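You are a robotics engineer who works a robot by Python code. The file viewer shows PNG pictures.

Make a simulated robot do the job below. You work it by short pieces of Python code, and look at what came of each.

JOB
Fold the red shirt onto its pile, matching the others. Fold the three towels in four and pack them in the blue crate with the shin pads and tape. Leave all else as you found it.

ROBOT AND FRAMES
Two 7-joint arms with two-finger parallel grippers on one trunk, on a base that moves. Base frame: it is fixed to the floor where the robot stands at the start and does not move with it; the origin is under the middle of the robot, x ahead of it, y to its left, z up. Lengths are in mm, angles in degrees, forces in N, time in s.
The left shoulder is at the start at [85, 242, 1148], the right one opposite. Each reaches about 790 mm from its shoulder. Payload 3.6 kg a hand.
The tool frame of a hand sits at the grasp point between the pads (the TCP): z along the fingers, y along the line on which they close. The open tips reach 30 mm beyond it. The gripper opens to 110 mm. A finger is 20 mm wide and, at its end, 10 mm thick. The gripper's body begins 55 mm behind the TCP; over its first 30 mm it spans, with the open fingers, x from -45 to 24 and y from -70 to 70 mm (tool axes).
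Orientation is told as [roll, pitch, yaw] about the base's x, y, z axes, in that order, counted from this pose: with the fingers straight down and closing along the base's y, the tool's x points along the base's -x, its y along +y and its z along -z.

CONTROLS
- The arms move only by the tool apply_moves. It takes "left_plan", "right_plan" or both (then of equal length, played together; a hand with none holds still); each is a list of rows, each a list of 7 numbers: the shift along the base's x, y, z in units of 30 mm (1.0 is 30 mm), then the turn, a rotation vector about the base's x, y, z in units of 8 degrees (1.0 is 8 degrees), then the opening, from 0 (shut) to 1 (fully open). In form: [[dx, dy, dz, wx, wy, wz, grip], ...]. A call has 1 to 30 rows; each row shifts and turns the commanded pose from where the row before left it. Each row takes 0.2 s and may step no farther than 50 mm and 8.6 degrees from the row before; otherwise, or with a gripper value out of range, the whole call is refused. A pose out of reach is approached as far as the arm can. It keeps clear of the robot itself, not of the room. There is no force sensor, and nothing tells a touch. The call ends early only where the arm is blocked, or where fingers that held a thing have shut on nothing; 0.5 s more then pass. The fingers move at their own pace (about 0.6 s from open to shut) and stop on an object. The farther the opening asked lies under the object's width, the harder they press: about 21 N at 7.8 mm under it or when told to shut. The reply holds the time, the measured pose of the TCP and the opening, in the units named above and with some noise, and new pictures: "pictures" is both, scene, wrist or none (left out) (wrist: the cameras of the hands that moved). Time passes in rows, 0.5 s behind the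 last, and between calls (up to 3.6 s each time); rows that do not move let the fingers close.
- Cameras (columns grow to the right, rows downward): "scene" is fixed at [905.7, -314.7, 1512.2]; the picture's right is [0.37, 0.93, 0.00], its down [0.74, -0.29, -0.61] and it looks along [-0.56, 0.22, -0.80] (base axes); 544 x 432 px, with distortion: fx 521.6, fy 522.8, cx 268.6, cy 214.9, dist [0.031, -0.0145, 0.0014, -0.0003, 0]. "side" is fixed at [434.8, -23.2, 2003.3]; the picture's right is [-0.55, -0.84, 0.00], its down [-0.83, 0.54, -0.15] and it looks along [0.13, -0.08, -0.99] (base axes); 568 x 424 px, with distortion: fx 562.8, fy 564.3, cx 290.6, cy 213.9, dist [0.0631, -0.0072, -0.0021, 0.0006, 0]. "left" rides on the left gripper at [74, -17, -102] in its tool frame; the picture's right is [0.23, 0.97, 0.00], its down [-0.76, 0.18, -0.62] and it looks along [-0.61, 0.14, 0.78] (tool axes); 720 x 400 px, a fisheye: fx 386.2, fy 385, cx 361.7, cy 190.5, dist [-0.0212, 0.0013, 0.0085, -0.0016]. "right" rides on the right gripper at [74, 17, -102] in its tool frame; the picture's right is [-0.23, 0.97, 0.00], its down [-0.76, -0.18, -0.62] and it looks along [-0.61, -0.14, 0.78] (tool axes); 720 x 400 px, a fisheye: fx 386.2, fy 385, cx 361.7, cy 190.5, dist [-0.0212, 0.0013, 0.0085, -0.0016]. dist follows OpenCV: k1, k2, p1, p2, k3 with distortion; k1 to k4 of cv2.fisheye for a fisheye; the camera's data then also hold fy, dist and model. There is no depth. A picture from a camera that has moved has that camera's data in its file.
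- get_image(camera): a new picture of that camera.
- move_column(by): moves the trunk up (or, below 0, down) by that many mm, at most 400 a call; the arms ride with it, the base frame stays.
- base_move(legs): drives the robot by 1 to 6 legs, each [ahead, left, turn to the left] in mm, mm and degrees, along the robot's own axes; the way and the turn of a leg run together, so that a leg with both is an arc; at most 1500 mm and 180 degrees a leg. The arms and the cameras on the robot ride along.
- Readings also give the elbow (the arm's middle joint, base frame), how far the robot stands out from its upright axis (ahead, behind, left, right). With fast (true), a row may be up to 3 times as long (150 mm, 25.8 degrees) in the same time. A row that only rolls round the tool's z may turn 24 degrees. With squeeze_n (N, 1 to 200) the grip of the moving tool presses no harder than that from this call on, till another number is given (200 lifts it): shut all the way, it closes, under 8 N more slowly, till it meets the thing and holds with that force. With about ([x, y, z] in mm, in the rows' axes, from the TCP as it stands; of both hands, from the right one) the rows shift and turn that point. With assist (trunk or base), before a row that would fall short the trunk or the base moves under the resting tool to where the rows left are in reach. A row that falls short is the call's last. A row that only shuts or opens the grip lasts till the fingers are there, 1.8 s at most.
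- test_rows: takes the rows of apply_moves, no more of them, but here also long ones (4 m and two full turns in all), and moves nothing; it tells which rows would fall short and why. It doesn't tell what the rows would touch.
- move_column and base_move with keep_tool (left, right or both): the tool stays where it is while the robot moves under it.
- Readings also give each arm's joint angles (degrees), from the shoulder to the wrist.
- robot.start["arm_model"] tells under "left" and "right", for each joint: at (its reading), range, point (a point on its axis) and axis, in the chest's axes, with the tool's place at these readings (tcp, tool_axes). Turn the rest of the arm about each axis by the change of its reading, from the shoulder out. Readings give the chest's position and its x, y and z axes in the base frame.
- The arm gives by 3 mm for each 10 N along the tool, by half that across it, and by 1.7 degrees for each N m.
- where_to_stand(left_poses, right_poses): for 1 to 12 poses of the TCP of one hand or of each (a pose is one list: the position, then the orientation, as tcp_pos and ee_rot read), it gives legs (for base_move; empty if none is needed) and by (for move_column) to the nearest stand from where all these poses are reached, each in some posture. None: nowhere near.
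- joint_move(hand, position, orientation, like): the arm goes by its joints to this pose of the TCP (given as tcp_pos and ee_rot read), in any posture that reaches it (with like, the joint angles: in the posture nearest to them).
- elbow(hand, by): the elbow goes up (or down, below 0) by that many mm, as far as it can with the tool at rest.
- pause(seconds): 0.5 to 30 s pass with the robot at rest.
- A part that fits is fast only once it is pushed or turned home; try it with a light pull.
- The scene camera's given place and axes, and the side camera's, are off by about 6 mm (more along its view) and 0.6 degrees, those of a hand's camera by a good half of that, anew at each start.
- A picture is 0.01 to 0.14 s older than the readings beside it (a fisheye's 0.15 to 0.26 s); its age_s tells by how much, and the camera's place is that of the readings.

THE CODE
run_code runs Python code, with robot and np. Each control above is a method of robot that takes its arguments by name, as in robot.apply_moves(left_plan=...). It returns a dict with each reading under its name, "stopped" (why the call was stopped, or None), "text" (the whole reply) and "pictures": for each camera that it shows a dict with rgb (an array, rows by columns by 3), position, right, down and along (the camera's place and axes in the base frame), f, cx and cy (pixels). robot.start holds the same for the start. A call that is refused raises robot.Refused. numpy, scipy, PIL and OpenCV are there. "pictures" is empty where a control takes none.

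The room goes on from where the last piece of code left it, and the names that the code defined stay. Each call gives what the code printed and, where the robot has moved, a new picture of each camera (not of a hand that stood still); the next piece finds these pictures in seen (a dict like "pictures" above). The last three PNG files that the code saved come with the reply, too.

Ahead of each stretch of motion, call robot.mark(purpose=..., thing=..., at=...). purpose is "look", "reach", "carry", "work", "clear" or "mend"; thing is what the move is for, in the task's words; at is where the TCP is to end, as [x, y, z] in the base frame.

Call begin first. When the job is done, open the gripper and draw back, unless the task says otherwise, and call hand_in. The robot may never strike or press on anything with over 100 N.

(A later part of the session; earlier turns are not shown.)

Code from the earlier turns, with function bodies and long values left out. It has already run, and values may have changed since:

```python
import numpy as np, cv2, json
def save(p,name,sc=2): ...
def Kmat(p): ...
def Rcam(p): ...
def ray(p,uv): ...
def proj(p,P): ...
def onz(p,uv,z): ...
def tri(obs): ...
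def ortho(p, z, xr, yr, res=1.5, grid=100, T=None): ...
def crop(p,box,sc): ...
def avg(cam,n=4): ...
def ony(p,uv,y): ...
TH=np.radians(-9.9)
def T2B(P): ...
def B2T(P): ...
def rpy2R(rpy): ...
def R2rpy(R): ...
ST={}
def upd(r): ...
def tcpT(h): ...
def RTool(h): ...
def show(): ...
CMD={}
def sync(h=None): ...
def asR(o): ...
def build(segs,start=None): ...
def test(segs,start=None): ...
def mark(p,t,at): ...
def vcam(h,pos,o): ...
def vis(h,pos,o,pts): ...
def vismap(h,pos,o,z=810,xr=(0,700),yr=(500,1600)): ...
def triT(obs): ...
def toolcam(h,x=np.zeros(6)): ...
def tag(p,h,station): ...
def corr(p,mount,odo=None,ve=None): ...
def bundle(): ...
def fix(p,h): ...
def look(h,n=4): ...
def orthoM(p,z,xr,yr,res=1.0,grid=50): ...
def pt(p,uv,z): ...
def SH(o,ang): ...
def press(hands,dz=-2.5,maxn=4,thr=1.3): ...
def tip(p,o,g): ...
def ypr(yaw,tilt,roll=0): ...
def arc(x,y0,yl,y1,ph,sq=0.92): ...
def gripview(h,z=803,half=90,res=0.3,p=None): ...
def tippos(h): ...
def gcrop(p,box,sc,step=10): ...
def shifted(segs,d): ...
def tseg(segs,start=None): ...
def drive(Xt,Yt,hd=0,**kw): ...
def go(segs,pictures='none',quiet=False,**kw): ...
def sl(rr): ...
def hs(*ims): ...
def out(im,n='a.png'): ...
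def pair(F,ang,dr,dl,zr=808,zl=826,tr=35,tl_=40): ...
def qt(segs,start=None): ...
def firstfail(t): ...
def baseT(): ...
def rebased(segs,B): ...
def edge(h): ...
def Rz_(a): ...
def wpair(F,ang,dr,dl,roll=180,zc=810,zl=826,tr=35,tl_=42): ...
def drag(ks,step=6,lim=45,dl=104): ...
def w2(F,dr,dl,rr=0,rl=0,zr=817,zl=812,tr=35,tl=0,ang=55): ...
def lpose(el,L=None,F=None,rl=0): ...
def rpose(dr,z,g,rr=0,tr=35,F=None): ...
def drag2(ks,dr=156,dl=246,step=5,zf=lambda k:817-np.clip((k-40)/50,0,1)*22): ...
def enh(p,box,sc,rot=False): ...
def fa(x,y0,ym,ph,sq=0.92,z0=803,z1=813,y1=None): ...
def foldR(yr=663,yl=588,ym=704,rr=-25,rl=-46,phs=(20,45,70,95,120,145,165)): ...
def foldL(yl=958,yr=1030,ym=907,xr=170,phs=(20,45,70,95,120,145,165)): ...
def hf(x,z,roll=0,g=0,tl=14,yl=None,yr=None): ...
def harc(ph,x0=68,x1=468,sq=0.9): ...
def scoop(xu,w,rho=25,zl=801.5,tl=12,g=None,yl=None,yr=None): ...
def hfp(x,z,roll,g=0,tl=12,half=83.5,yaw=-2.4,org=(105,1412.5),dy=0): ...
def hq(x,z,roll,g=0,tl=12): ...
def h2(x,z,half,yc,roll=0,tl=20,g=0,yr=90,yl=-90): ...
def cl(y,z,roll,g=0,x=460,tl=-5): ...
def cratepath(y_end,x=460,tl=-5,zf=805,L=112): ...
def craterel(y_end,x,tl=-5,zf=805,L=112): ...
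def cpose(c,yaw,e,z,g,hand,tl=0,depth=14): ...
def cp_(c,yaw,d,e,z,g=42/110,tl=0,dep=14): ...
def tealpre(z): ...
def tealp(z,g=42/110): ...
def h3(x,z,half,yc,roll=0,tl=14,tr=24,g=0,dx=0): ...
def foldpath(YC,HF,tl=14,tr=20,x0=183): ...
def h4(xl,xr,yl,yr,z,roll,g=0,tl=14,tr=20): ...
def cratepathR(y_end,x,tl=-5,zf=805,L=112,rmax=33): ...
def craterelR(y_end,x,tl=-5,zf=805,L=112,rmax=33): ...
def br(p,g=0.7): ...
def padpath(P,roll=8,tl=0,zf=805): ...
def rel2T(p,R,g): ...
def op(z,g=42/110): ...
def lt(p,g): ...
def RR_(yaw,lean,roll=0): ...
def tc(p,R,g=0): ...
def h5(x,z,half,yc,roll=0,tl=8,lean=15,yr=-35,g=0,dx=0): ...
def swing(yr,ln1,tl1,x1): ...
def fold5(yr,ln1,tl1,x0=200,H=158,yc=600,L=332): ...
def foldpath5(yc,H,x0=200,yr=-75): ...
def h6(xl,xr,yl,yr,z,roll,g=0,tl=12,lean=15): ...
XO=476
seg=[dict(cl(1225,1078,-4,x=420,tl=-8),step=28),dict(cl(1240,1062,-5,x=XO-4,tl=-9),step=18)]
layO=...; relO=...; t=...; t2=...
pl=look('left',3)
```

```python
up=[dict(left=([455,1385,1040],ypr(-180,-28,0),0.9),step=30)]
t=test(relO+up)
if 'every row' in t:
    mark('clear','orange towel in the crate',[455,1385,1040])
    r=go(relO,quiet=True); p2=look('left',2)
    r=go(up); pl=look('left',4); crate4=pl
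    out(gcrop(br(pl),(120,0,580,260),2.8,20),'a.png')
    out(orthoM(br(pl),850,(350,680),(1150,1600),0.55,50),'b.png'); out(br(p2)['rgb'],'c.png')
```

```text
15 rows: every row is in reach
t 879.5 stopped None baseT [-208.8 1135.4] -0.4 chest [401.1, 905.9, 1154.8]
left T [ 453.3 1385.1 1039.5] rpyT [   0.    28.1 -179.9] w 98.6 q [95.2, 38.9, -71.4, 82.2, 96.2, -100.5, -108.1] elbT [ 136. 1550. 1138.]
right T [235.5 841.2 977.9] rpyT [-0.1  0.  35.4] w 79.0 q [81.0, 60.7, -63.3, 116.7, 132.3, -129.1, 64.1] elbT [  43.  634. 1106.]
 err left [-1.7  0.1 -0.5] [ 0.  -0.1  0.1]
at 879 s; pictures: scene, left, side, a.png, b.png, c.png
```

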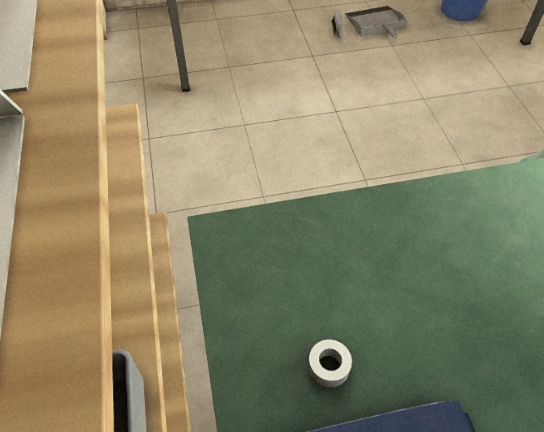

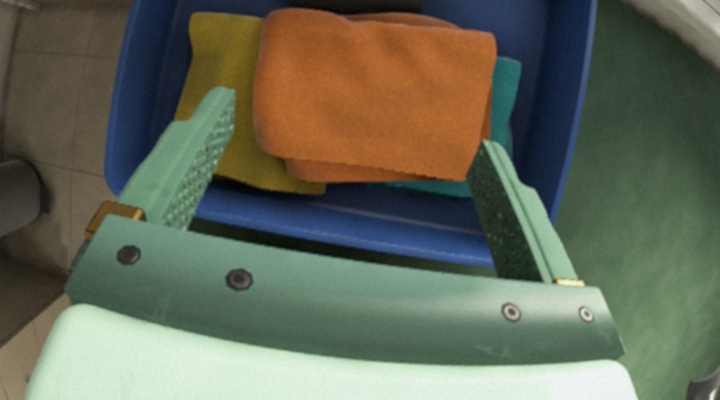

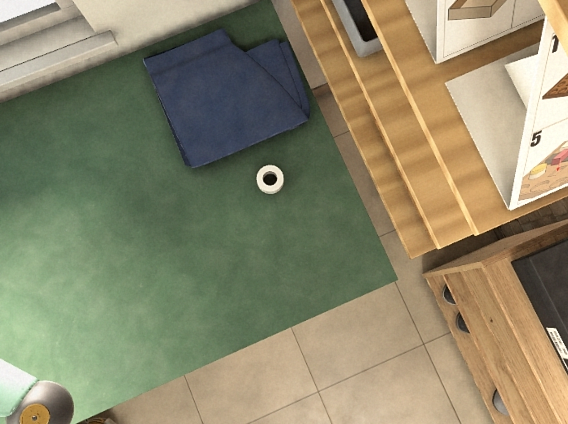

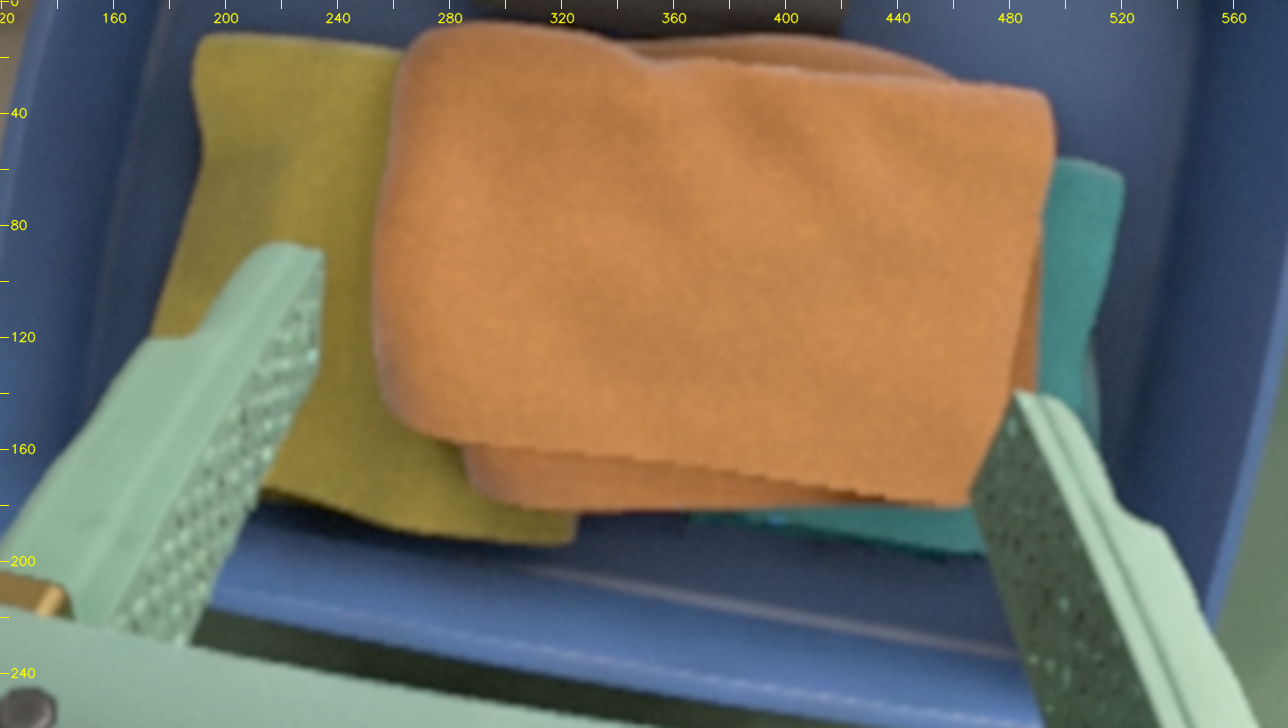

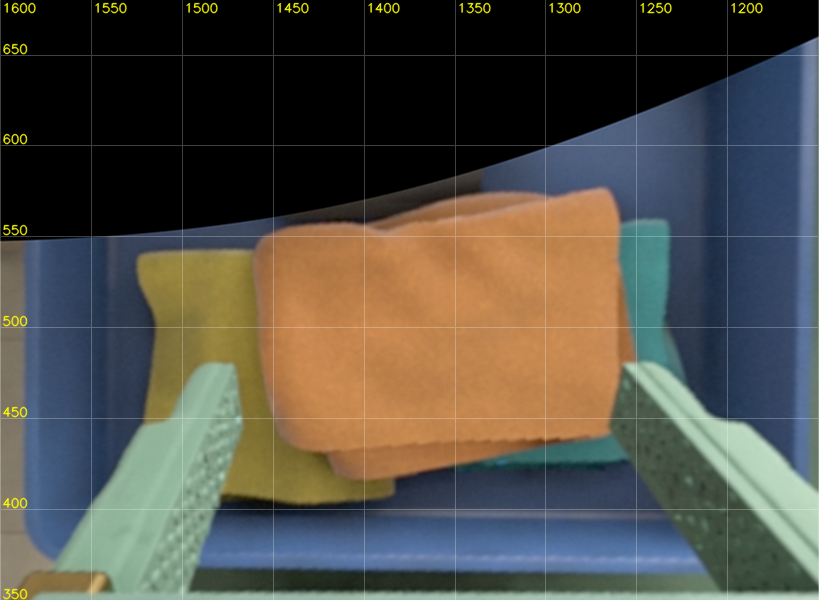

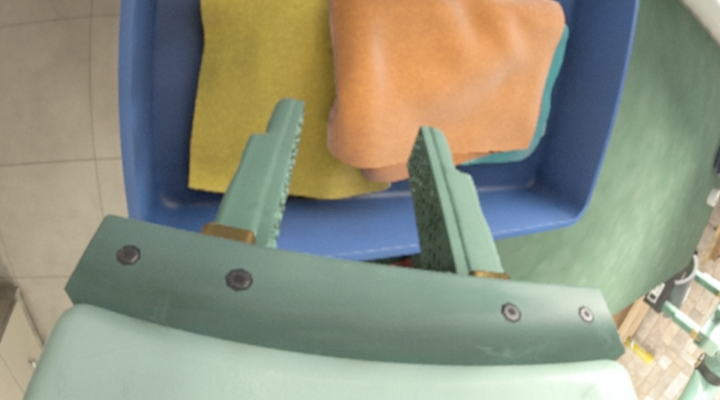

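```python
def padpath2(P,roll,tl,zc):
    R=ypr(90,tl,-roll)
    return [dict(right=tip([P[0]-45,P[1]-15,948],R,0.55),step=35),dict(right=tip([P[0]-12,P[1]-3,900],R,0.55),step=22),dict(right=tip([P[0]-4,P[1],860],R,0.55),step=18),dict(right=tip([*P,zc],R,0.55),step=10)]
for B in ((-205,1230,70),(-205,1250,70),(-205,1250,80),(-205,1280,70),(-205,1280,85),(-205,1310,80)):
    for roll in (5,8,12):
        t=qt(rebased(padpath2([610,1472],roll,0,816),B)); print(B,roll,'OK' if 'every row' in t else t[:110])
```

```text
(-205, 1230, 70) 5 OK
(-205, 1230, 70) 8 OK
(-205, 1230, 70) 12 OK
(-205, 1250, 70) 5 OK
(-205, 1250, 70) 8 OK
(-205, 1250, 70) 12 OK
(-205, 1250, 80) 5 OK
(-205, 1250, 80) 8 OK
(-205, 1250, 80) 12 OK
(-205, 1280, 70) 5 OK
(-205, 1280, 70) 8 OK
(-205, 1280, 70) 12 OK
(-205, 1280, 85) 5 OK
(-205, 1280, 85) 8 OK
(-205, 1280, 85) 12 OK
(-205, 1310, 80) 5 OK
(-205, 1310, 80) 8 OK
(-205, 1310, 80) 12 OK
at 879 s; pictures: scene, side
```

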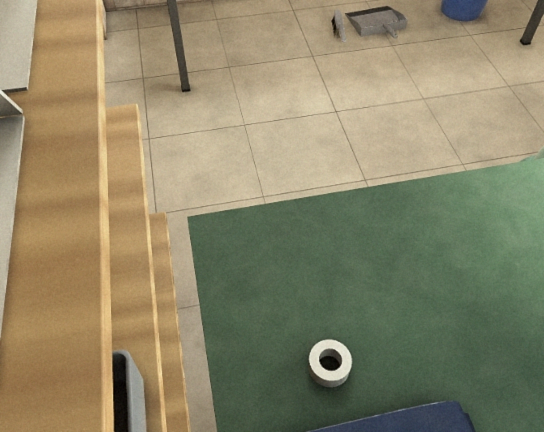

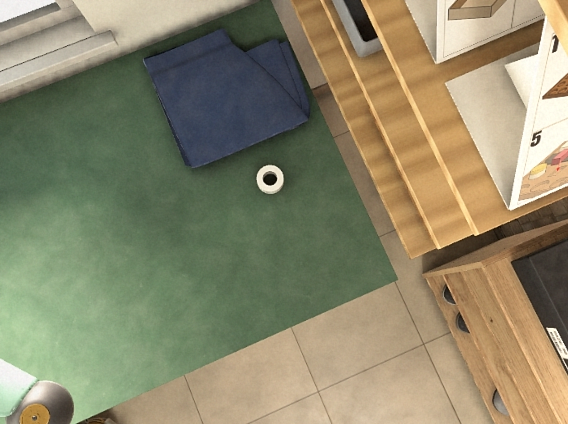

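```python
import inspect
show()
print(baseT())
print(CMD)
```

```text
t 879.5 stopped None baseT [-208.8 1135.4] -0.4 chest [401.1, 905.9, 1154.8]
left T [ 453.3 1385.1 1039.5] rpyT [   0.    28.1 -179.9] w 98.6 q [95.2, 38.9, -71.4, 82.2, 96.2, -100.5, -108.1] elbT [ 136. 1550. 1138.]
right T [235.5 841.2 977.9] rpyT [-0.1  0.  35.4] w 79.0 q [81.0, 60.7, -63.3, 116.7, 132.3, -129.1, 64.1] elbT [  43.  634. 1106.]
[-2.08818601e+02  1.13540495e+03 -4.00000000e-01]
{'left': (array([ 455., 1385., 1040.]), array([[ 8.82947593e-01,  1.22464680e-16,  4.69471563e-01],
       [ 1.08129894e-16, -1.00000000e+00,  5.74936847e-17],
       [ 4.69471563e-01,  0.00000000e+00, -8.82947593e-01]]), 0.9), 'right': (array([235.47765539, 841.21167004, 977.8       ]), array([[-8.15127796e-01, -5.79280290e-01,  1.01103586e-03],
       [-5.79281172e-01,  8.15126554e-01, -1.42266566e-03],
       [ 5.42101086e-20, -1.74532837e-03, -9.99998477e-01]]), 0.55)}
at 879 s; pictures: none, as the robot has not moved
```

```python
ps=look('scene',2); pd=look('side',2); pl=look('left',3); pr=look('right',3)
out(np.hstack([cv2.resize(br(ps)['rgb'] if isinstance(br(ps),dict) else br(ps),(816,648)),cv2.resize(br(pd)['rgb'] if isinstance(br(pd),dict) else br(pd),(868,648))]),'a.png')
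out(cv2.resize(pl['rgb'],None,fx=1.6,fy=1.6),'b.png')
out(cv2.resize(pr['rgb'],None,fx=1.6,fy=1.6),'c.png')
```

```text
at 879 s; pictures: a.png, b.png, c.png
```

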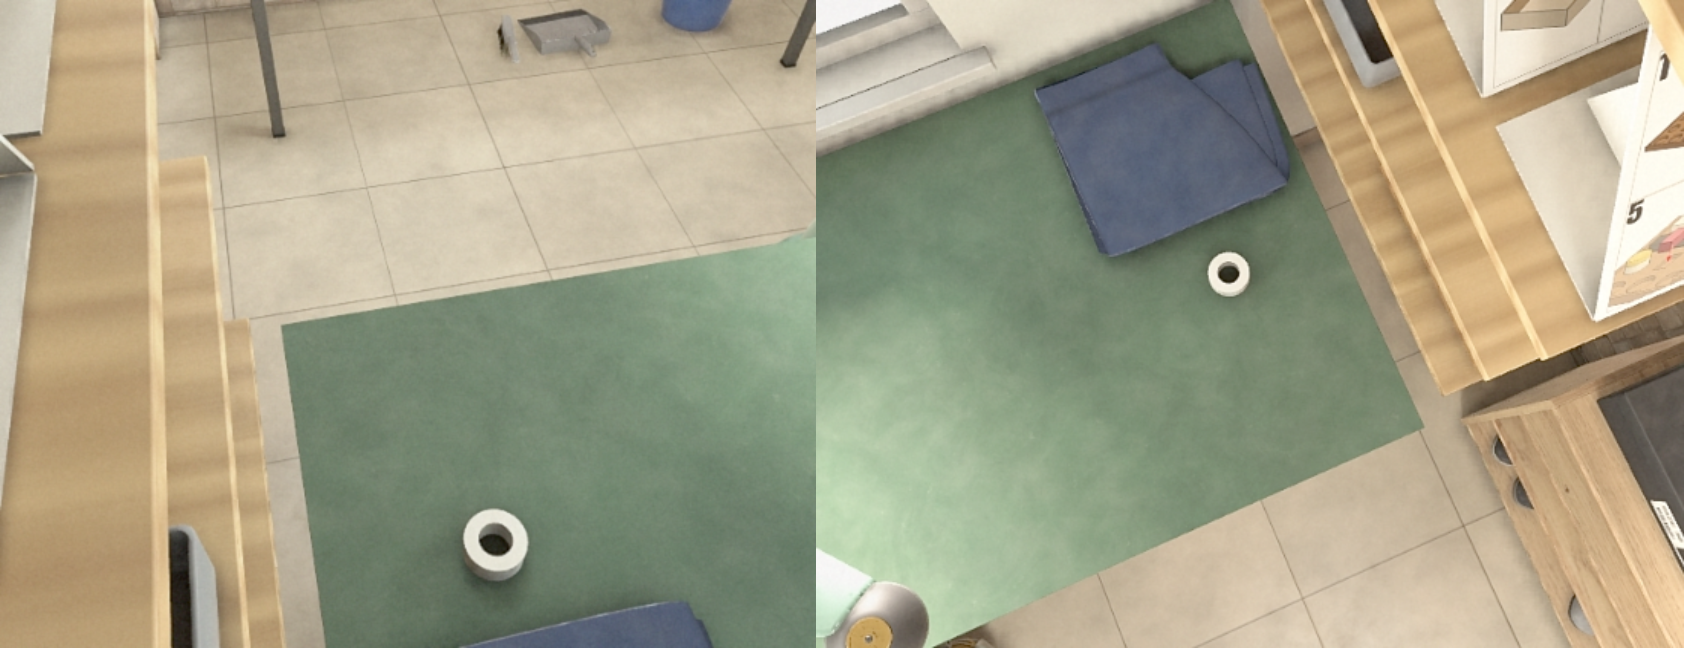

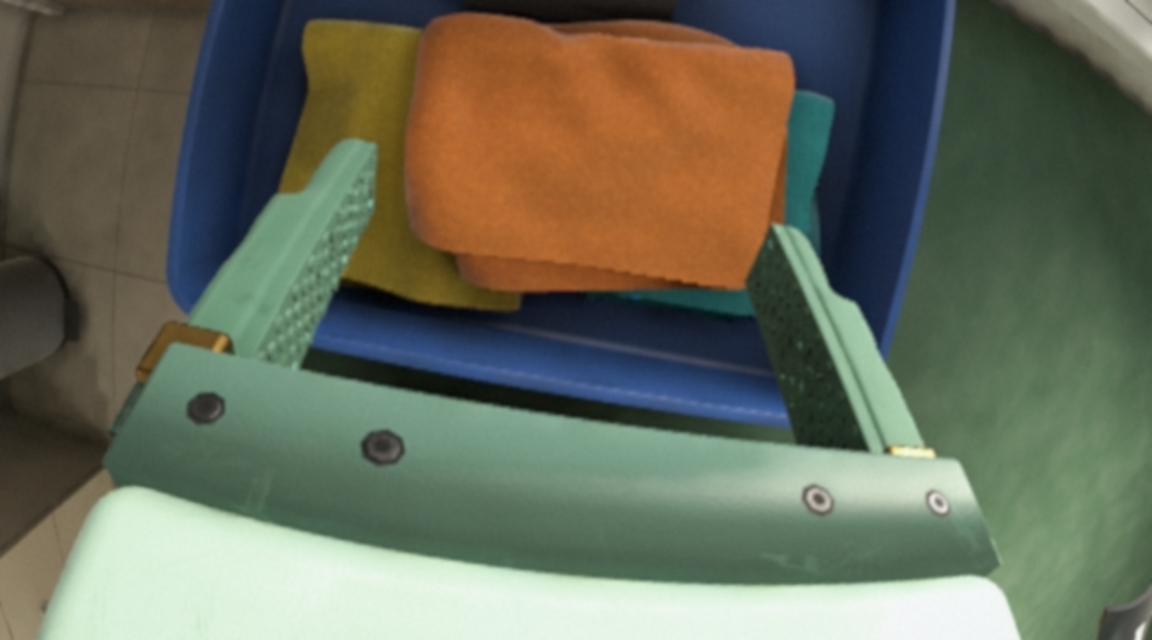

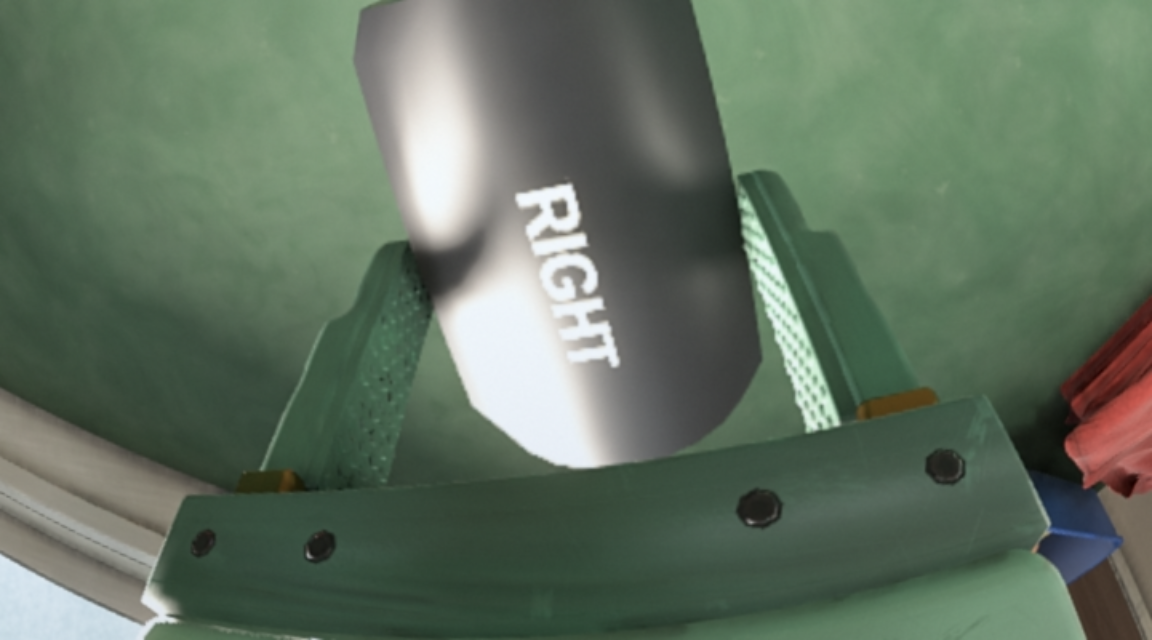

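```python
s1=[dict(left=([225,1300,1020],ypr(-130,0,0),0.6),right=tip([290,830,955],ypr(25,0),0.55),step=40)]
print(qt(s1))
B=(-205,1235,70)
pp=padpath2([610,1472],5,0,818)
try:
    print(qt(s1+rebased(pp,B)))
except Exception as e: print(e)
```

```text
every row is in reach
every row is in reach
at 879 s; pictures: scene, side
```

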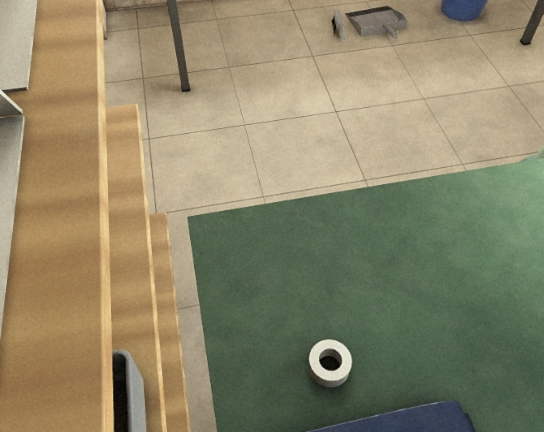

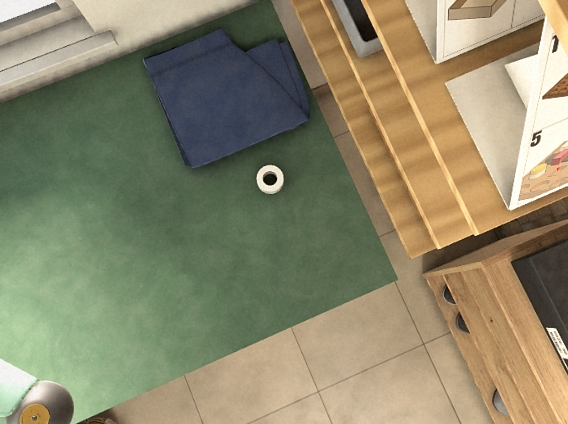

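```python
s1=[dict(left=([225,1300,1020],ypr(-130,0,0),0.6),step=42)]
t=qt(s1+rebased(pp,B)); print(t)
assert 'every row' in t
mark('carry','right shin pad',[610,1472,848])
go(s1)
drive(*B)
CMD['right']=(tcpT('right'),RTool('right'),0.55)
print(CMD['left'][2])
```

```text
every row is in reach
t 881.5 stopped None baseT [-208.8 1135.4] -0.4 chest [401.3, 905.6, 1154.7]
left T [ 223.1 1300.2 1019.2] rpyT [ 1.000e-01  4.000e-01 -1.298e+02] w 66.5 q [111.6, 43.5, -92.0, 118.2, 135.8, -111.4, -18.7] elbT [ 119. 1570. 1199.]
right T [235.7 841.  977.6] rpyT [-0.1  0.  35.4] w 79.0 q [81.0, 60.7, -63.3, 116.7, 132.3, -129.1, 64.1] elbT [  43.  634. 1106.]
 err left [-1.9  0.2 -0.8] [ 0.2 -0.3  0.2]
t 884.9 stopped None baseT [-207.9 1237.3] 69.4 chest [390.8, 1071.3, 1154.5]
left T [-208.  1698.7 1019.3] rpyT [  0.    0.3 -60.4] w 66.5 q [111.5, 43.5, -92.0, 118.1, 135.9, -111.4, -18.8] elbT [-497. 1696. 1199.]
right T [ 226.7 1549.1  977.5] rpyT [  0.    0.  104.8] w 79.0 q [81.0, 60.7, -63.3, 116.7, 132.3, -129.1, 64.1] elbT [ 352. 1296. 1106.]
0.6
at 885 s; pictures: scene, right, left, side
```

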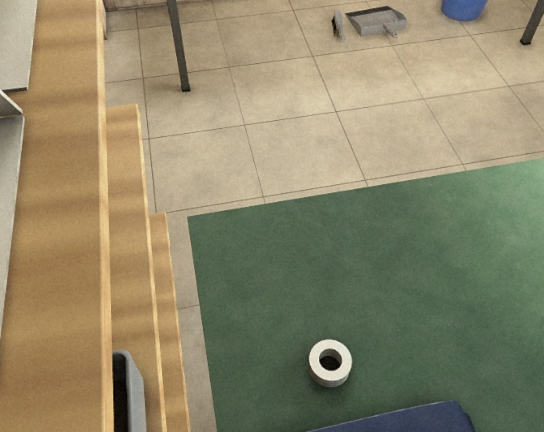

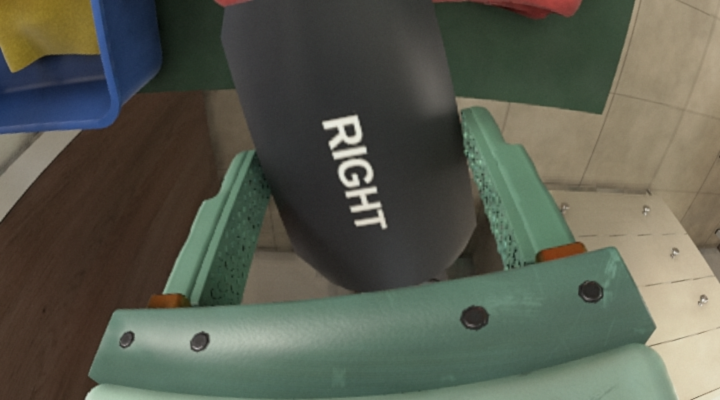

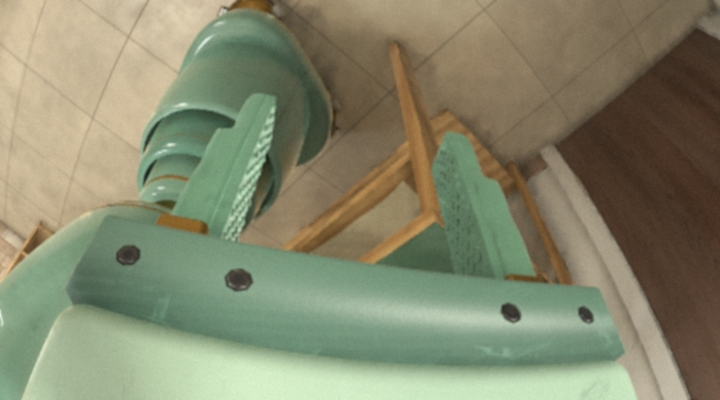

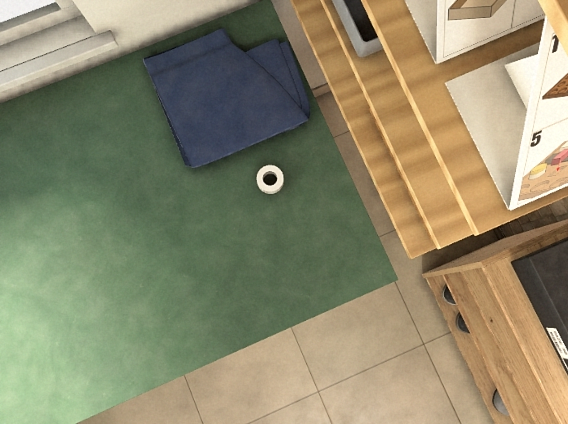

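```python
pp=padpath2([610,1472],5,0,818)
t=qt(pp); print(t); assert 'every row' in t
go([dict(pp[0],step=42)])
pr=look('right',4)
out(cv2.resize(br(pr)['rgb'],None,fx=1.7,fy=1.7),'a.png')
o1=orthoM(br(pr),810,(380,720),(1150,1620),0.55,50); out(o1,'b.png')
o2=orthoM(br(pr),879,(380,720),(1150,1620),0.55,50); out(o2,'c.png')
```

```text
every row is in reach
t 887.9 stopped None baseT [-207.9 1237.3] 69.3 chest [390.7, 1071.1, 1154.5]
left T [-207.7 1698.5 1019.5] rpyT [ -0.    0.3 -60.5] w 66.5 q [111.6, 43.5, -92.0, 118.1, 135.9, -111.5, -18.8] elbT [-497. 1696. 1199.]
right T [ 562.1 1457.2  977.6] rpyT [-5.1  0.1 89.8] w 79.0 q [75.9, 70.8, -49.3, 61.4, 112.3, -122.2, 7.0] elbT [ 360. 1239. 1118.]
 err right [-0.3  0.2 -0.3] [-0.1 -0.1 -0.2]
at 888 s; pictures: scene, right, side, a.png, b.png, c.png
```

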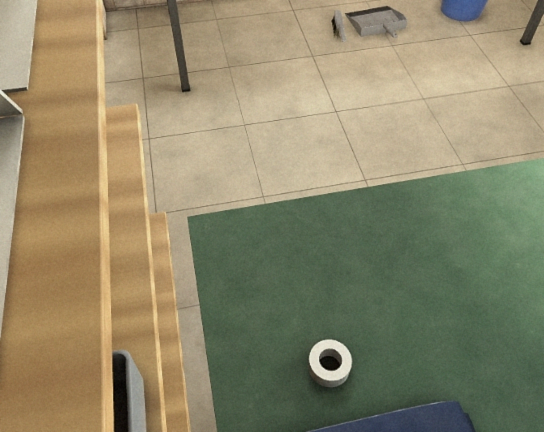

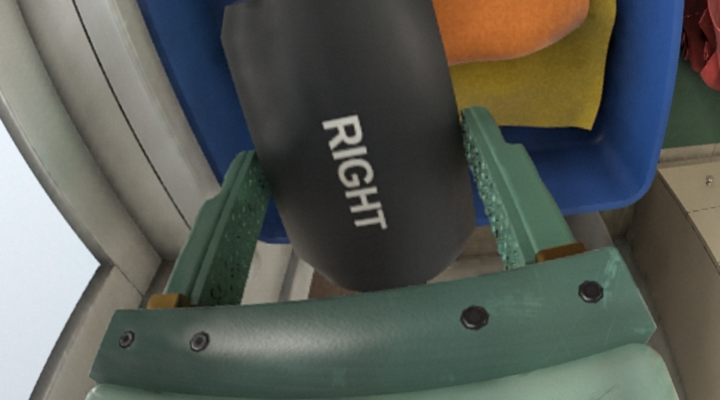

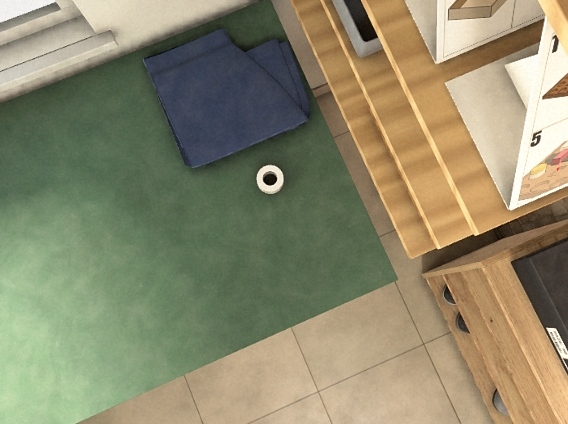

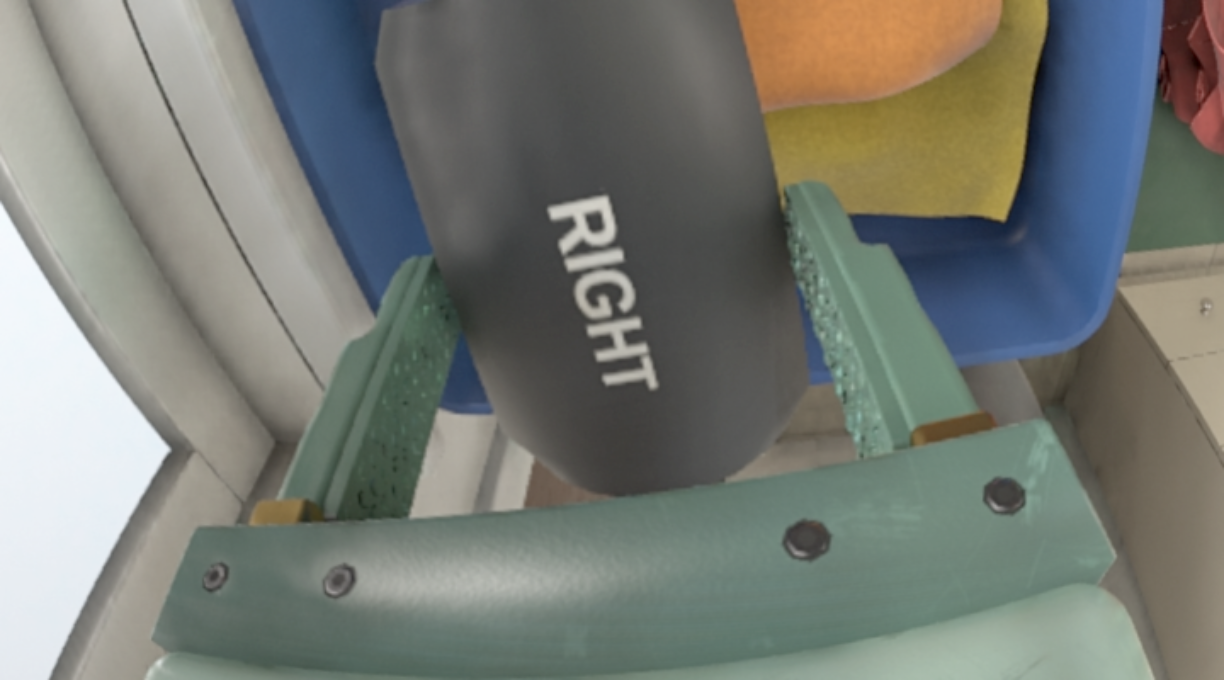

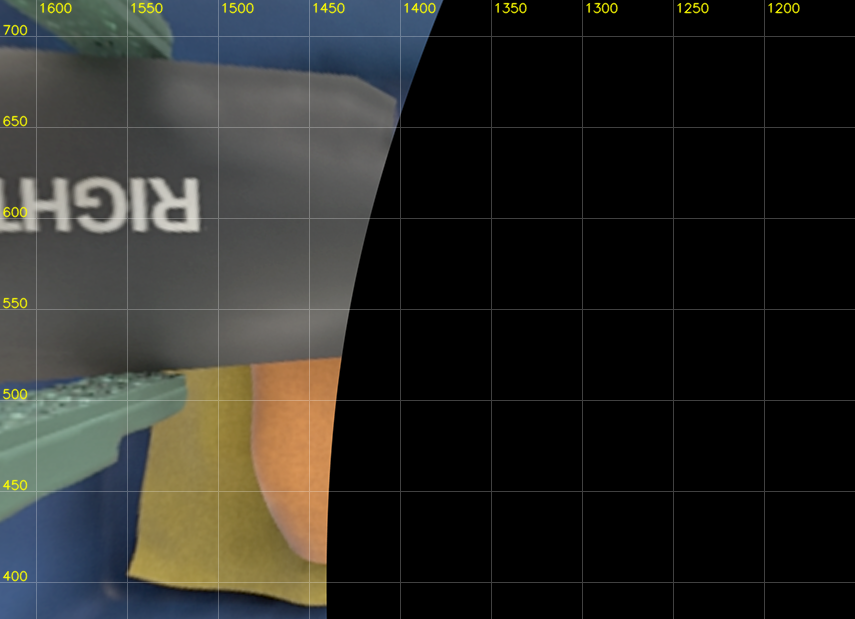

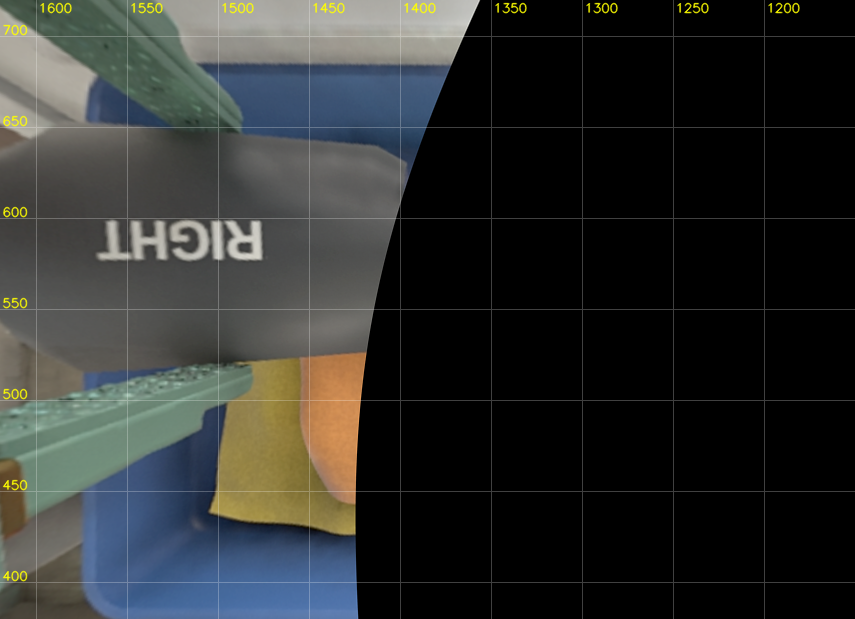

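```python
o1=orthoM(br(pr),947,(480,660),(1350,1580),0.35,10); o2=orthoM(br(pr),968,(480,660),(1350,1580),0.35,10)
out(np.hstack([o1,o2]),'a.png')
print(edge('right'))
```

```text
[ 564.79442078 1457.2503129   947.71869779]
at 888 s; pictures: a.png
```

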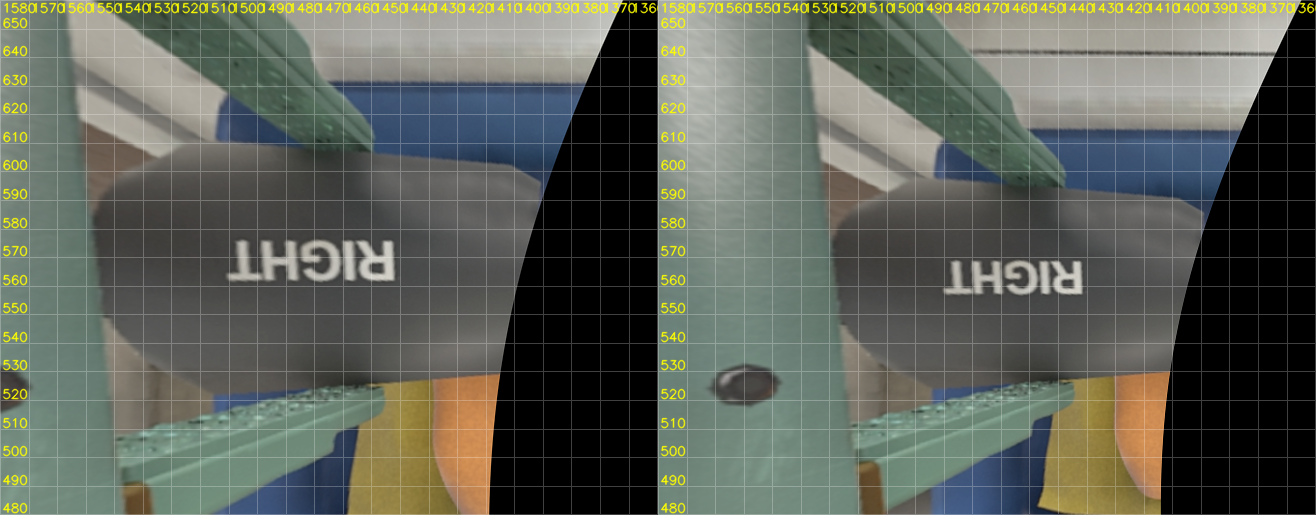

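```python
pp=padpath2([610,1474],5,0,821)
go(pp[1:])
print(edge('right'))
pr=look('right',4)
out(cv2.resize(br(pr,0.55)['rgb'],None,fx=1.7,fy=1.7),'a.png')
```

```text
t 890.5 stopped None baseT [-207.9 1237.3] 69.3 chest [390.6, 1071.2, 1154.3]
left T [-207.8 1698.6 1019.4] rpyT [ -0.    0.3 -60.5] w 66.5 q [111.6, 43.5, -92.0, 118.1, 136.0, -111.5, -18.8] elbT [-497. 1696. 1199.]
right T [ 605.9 1473.6  851.2] rpyT [-5.1  0.1 89.8] w 79.0 q [82.2, 46.6, -48.7, 7.7, 85.6, -91.9, -34.1] elbT [ 327. 1364. 1098.]
 err right [-1.5 -0.4  0.3] [-0.1 -0.1 -0.2]
[ 608.53234859 1473.61379881  821.31869779]
at 891 s; pictures: scene, right, side, a.png
```

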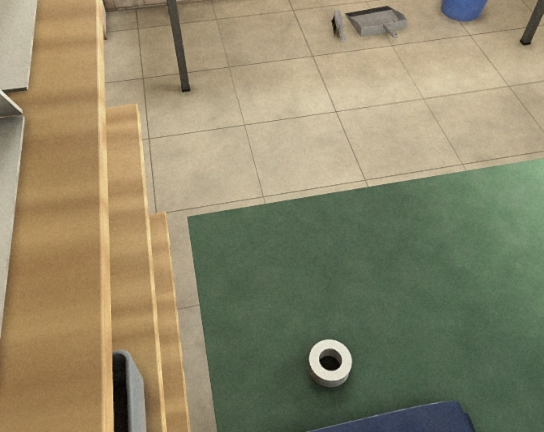

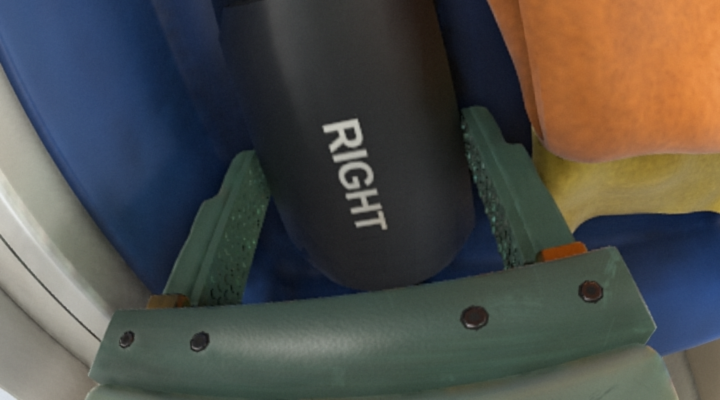

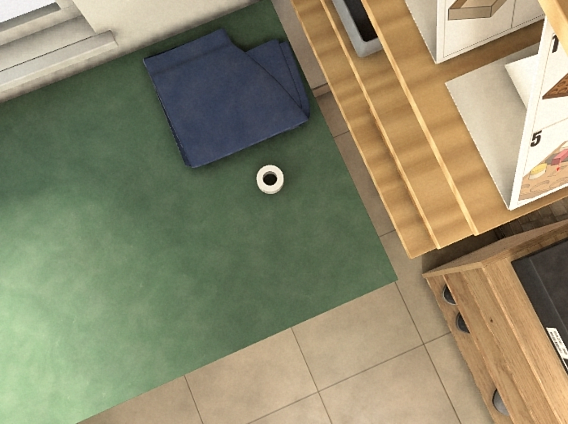

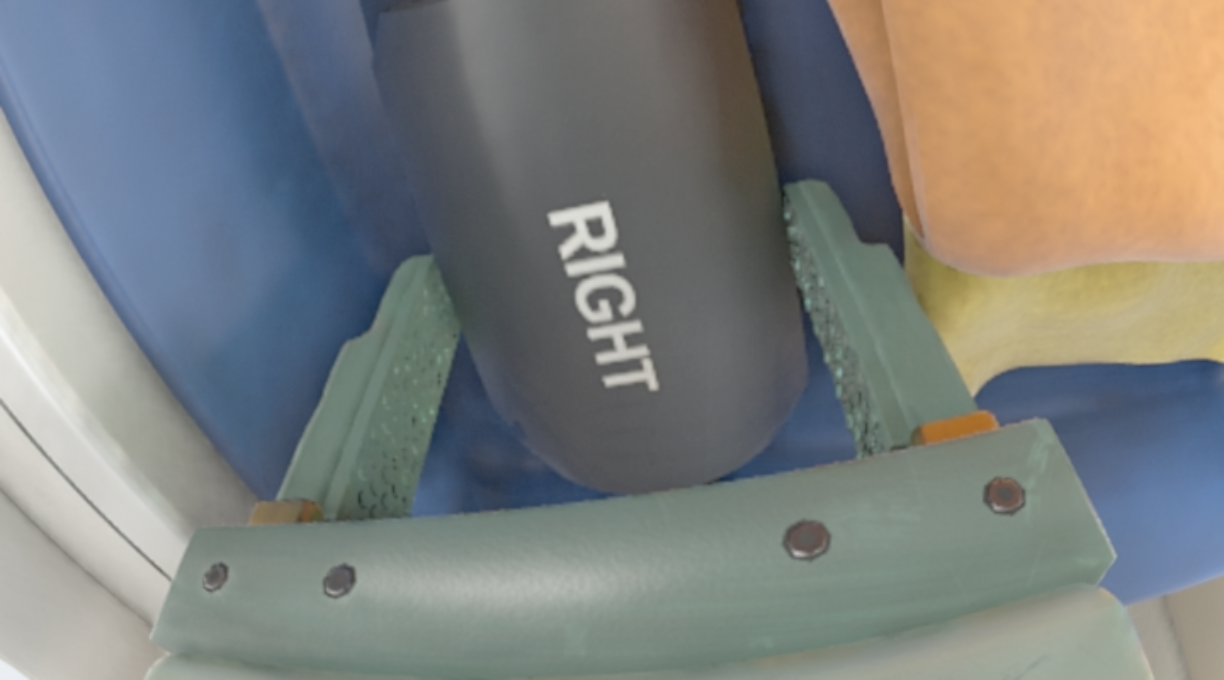

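```python
R=ypr(90,0,-5)
go([dict(right=tip([610,1474,816.5],R,0.55),n=1)],quiet=True)
print(edge('right'))
mark('clear','right shin pad',[560,1400,990])
go([dict(right=(None,None,0.82),n=2)],quiet=True)
pr0=look('right',2)
go([dict(right=tip([605,1472,870],R,0.82),step=20),dict(right=tip([590,1445,950],ypr(90,12,-5),0.82),step=30)])
pr=look('right',4)
out(cv2.resize(br(pr0,0.55)['rgb'],None,fx=1.4,fy=1.4),'a.png')
out(cv2.resize(br(pr,0.55)['rgb'],None,fx=1.7,fy=1.7),'b.png')
```

```text
[ 607.84278425 1473.51227213  817.31848707]
t 894.6 stopped None baseT [-207.9 1237.3] 69.3 chest [390.7, 1071.2, 1154.1]
left T [-207.8 1698.5 1019.5] rpyT [ -0.    0.3 -60.5] w 66.5 q [111.7, 43.5, -92.0, 118.1, 136.0, -111.5, -18.7] elbT [-497. 1696. 1199.]
right T [ 586.7 1445.8  980.7] rpyT [ -5.2 -11.9  89.8] w 90.2 q [64.7, 74.0, -34.6, 59.8, 110.7, -110.3, -5.0] elbT [ 360. 1214. 1111.]
 err right [-0.7 -0.7 -0.2] [-0.1 -0.2 -0.2]
at 895 s; pictures: scene, right, side, a.png, b.png
```

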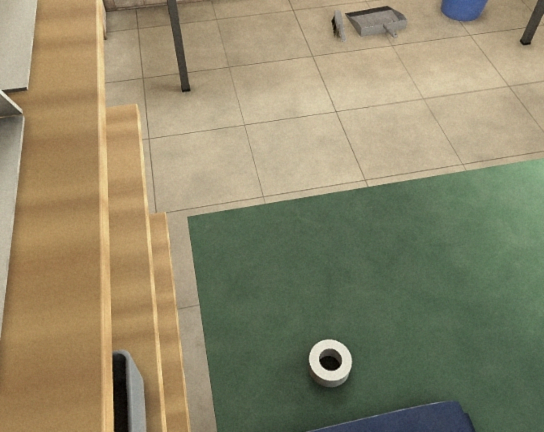

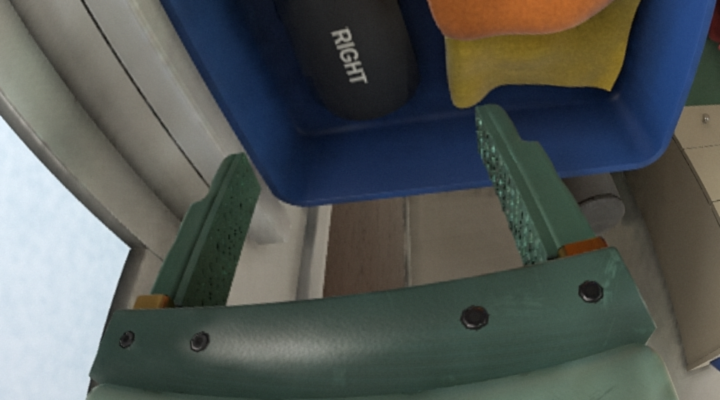

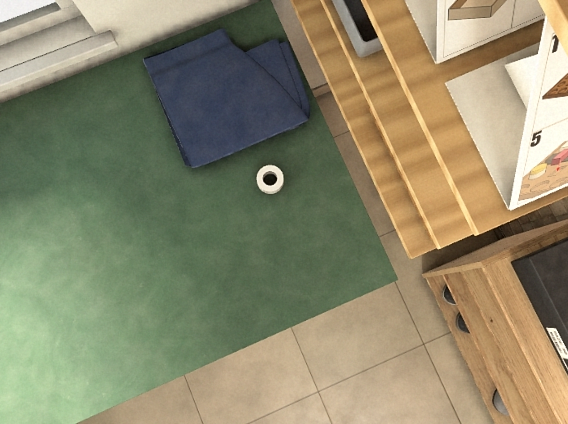

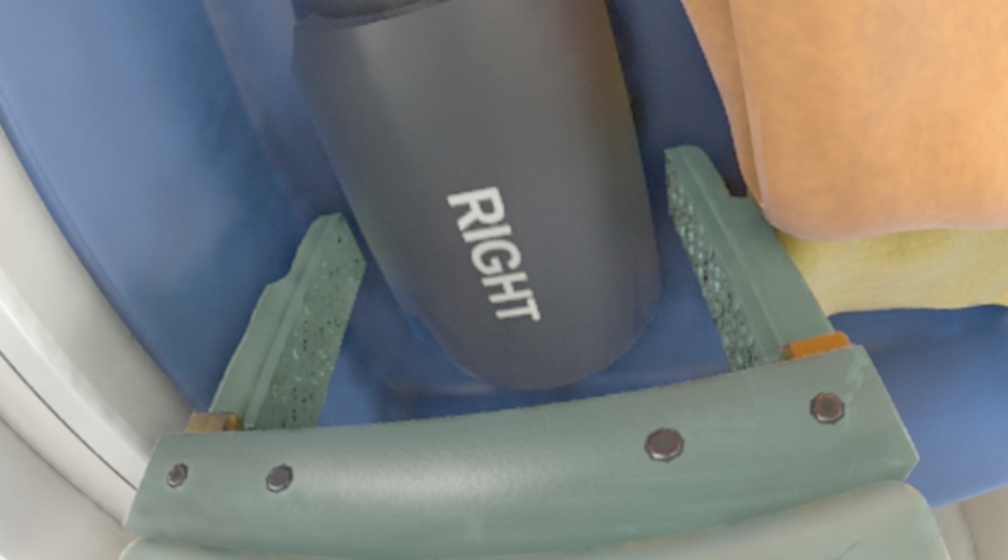

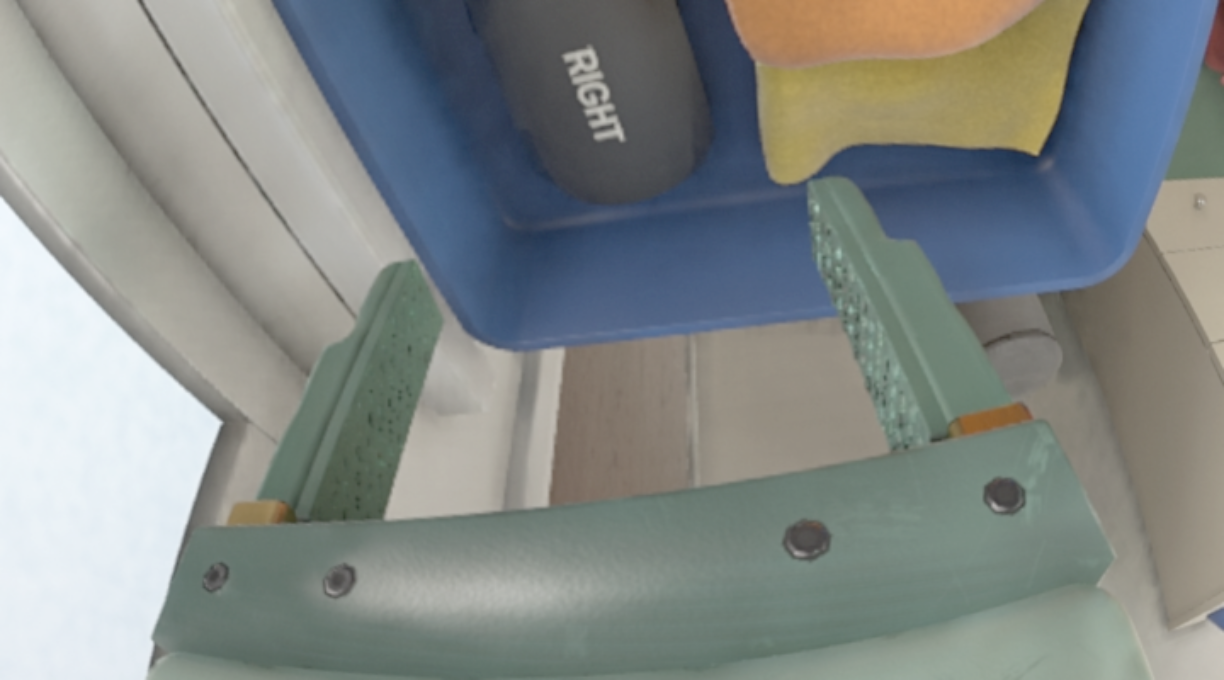

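```python
ps=look('scene',4); pd=look('side',4)
out(np.hstack([gcrop(ps,(295,325,365,400),8),cv2.resize(gcrop(pd,(240,148,300,212),9),(562,600))]),'a.png')
def blob(p,box,th):
    x0,y0,x1,y1=box; im=p['rgb'][y0:y1,x0:x1].astype(float)
    m=(im.min(2)>th).astype(np.uint8)
    cs,_=cv2.findContours(m,cv2.RETR_EXTERNAL,cv2.CHAIN_APPROX_NONE); c=max(cs,key=cv2.contourArea)
    e=cv2.fitEllipse(c); return (e[0][0]+x0,e[0][1]+y0),e[1]
a,ea=blob(ps,(295,325,365,400),175); b,eb=blob(pd,(240,148,300,212),190)
print(a,ea,b,eb)
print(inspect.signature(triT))
for z in (820,825,830): print(z,pt(ps,a,z).round(1),pt(pd,b,z).round(1))
print({k:v for k,v in ST.items() if 'stand' in k or 'out' in k})
```

```text
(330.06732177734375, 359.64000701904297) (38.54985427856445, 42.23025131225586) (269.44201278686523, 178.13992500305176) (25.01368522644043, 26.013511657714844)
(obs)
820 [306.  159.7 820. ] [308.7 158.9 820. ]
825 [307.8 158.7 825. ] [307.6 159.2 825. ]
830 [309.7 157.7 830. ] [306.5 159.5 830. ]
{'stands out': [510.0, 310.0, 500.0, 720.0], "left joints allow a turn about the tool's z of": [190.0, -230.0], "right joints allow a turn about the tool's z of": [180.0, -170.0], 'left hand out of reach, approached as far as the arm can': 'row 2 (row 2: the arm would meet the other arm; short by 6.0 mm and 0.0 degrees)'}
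at 895 s; pictures: a.png
```

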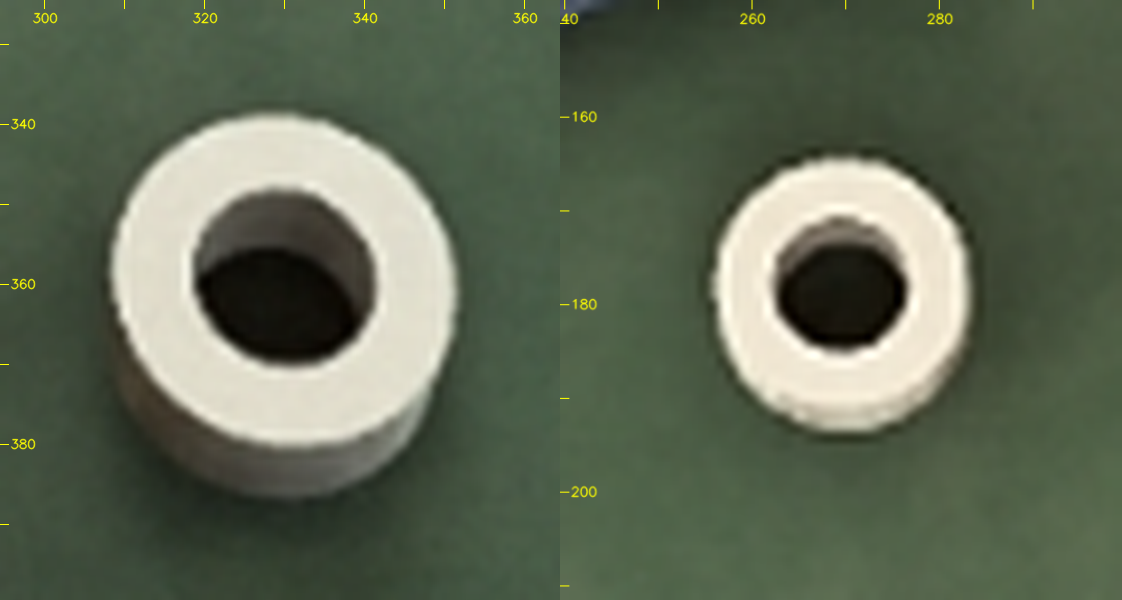

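```python
def driveW(ways,**kw):
    x,y,h=ST['robot x, y, heading']; legs=[]
    for Xt,Yt,hd in ways:
        q=T2B([Xt,Yt,0])[:2]; d=q-[x,y]; turn=hd+np.degrees(TH)-h
        if abs(turn)<0.6: turn=0.
        a=np.radians(h+turn/2); k=1 if turn==0 else np.radians(turn/2)/np.sin(np.radians(turn/2))
        legs.append([float(k*(d[0]*np.cos(a)+d[1]*np.sin(a))),float(k*(-d[0]*np.sin(a)+d[1]*np.cos(a))),float(turn)])
        x,y,h=q[0],q[1],h+turn
    print(np.round(legs,1))
    r=upd(robot.base_move(legs=legs,**kw)); sync(); show(); return r
B1=(-205,595,0)
for yw in (-20,0,20):
    s_ret=rebased([dict(right=([285,200,985],ypr(yw,0),0.8))],B1)
    s_pick=rebased([dict(right=tip([300,151,900],ypr(yw,0),0.8)),dict(right=tip([300,151,804],ypr(yw,0),0.8)),dict(right=tip([290,200,950],ypr(yw,0),0.8))],B1)
    print(yw,qt(s_ret+s_pick))
    for B2 in ((-205,1160,60),(-205,1100,50),(-205,1050,45),(-205,1000,40)):
        for y2 in (0,90):
            s_pl=rebased([dict(right=tip([590,1245,940],ypr(y2,0),0.4)),dict(right=tip([622,1245,870],ypr(y2,0),0.4)),dict(right=tip([622,1245,808],ypr(y2,0),0.4))],B2)
            if yw==0: print('  ',B2,y2,qt(s_ret+s_pick+s_pl)[:150])
```

```text
-20 every row is in reach
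0 every row is in reach
   (-205, 1160, 60) 0 every row is in reach
   (-205, 1160, 60) 90 every row is in reach
   (-205, 1100, 50) 0 right hand would fall short: row 6, 7 (row 6: the arm is stretched; short by 74.0 mm and 0.0 degrees; the last pose is in reach with the trunk moved b
   (-205, 1100, 50) 90 right hand would fall short: row 6, 7 (row 6: the arm is stretched; short by 74.0 mm and 0.0 degrees; the last pose is in reach with the trunk moved b
   (-205, 1050, 45) 0 right hand would fall short: row 5, 6, 7 (row 5: the arm is stretched; short by 41.0 mm and 9.0 degrees; the last pose is in reach with the trunk move
   (-205, 1050, 45) 90 right hand would fall short: row 5, 6, 7 (row 5: the arm is stretched; short by 39.0 mm and 9.0 degrees; the last pose is in reach with the trunk move
   (-205, 1000, 40) 0 right hand would fall short: row 5, 6, 7 (row 5: the arm is stretched; short by 91.0 mm and 13.0 degrees; no clear posture reaches the last pose from 
   (-205, 1000, 40) 90 right hand would fall short: row 5, 6, 7 (row 5: the arm is stretched; short by 91.0 mm and 16.0 degrees; no clear posture reaches the last pose from 
20 every row is in reach
at 895 s; pictures: scene, side
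```

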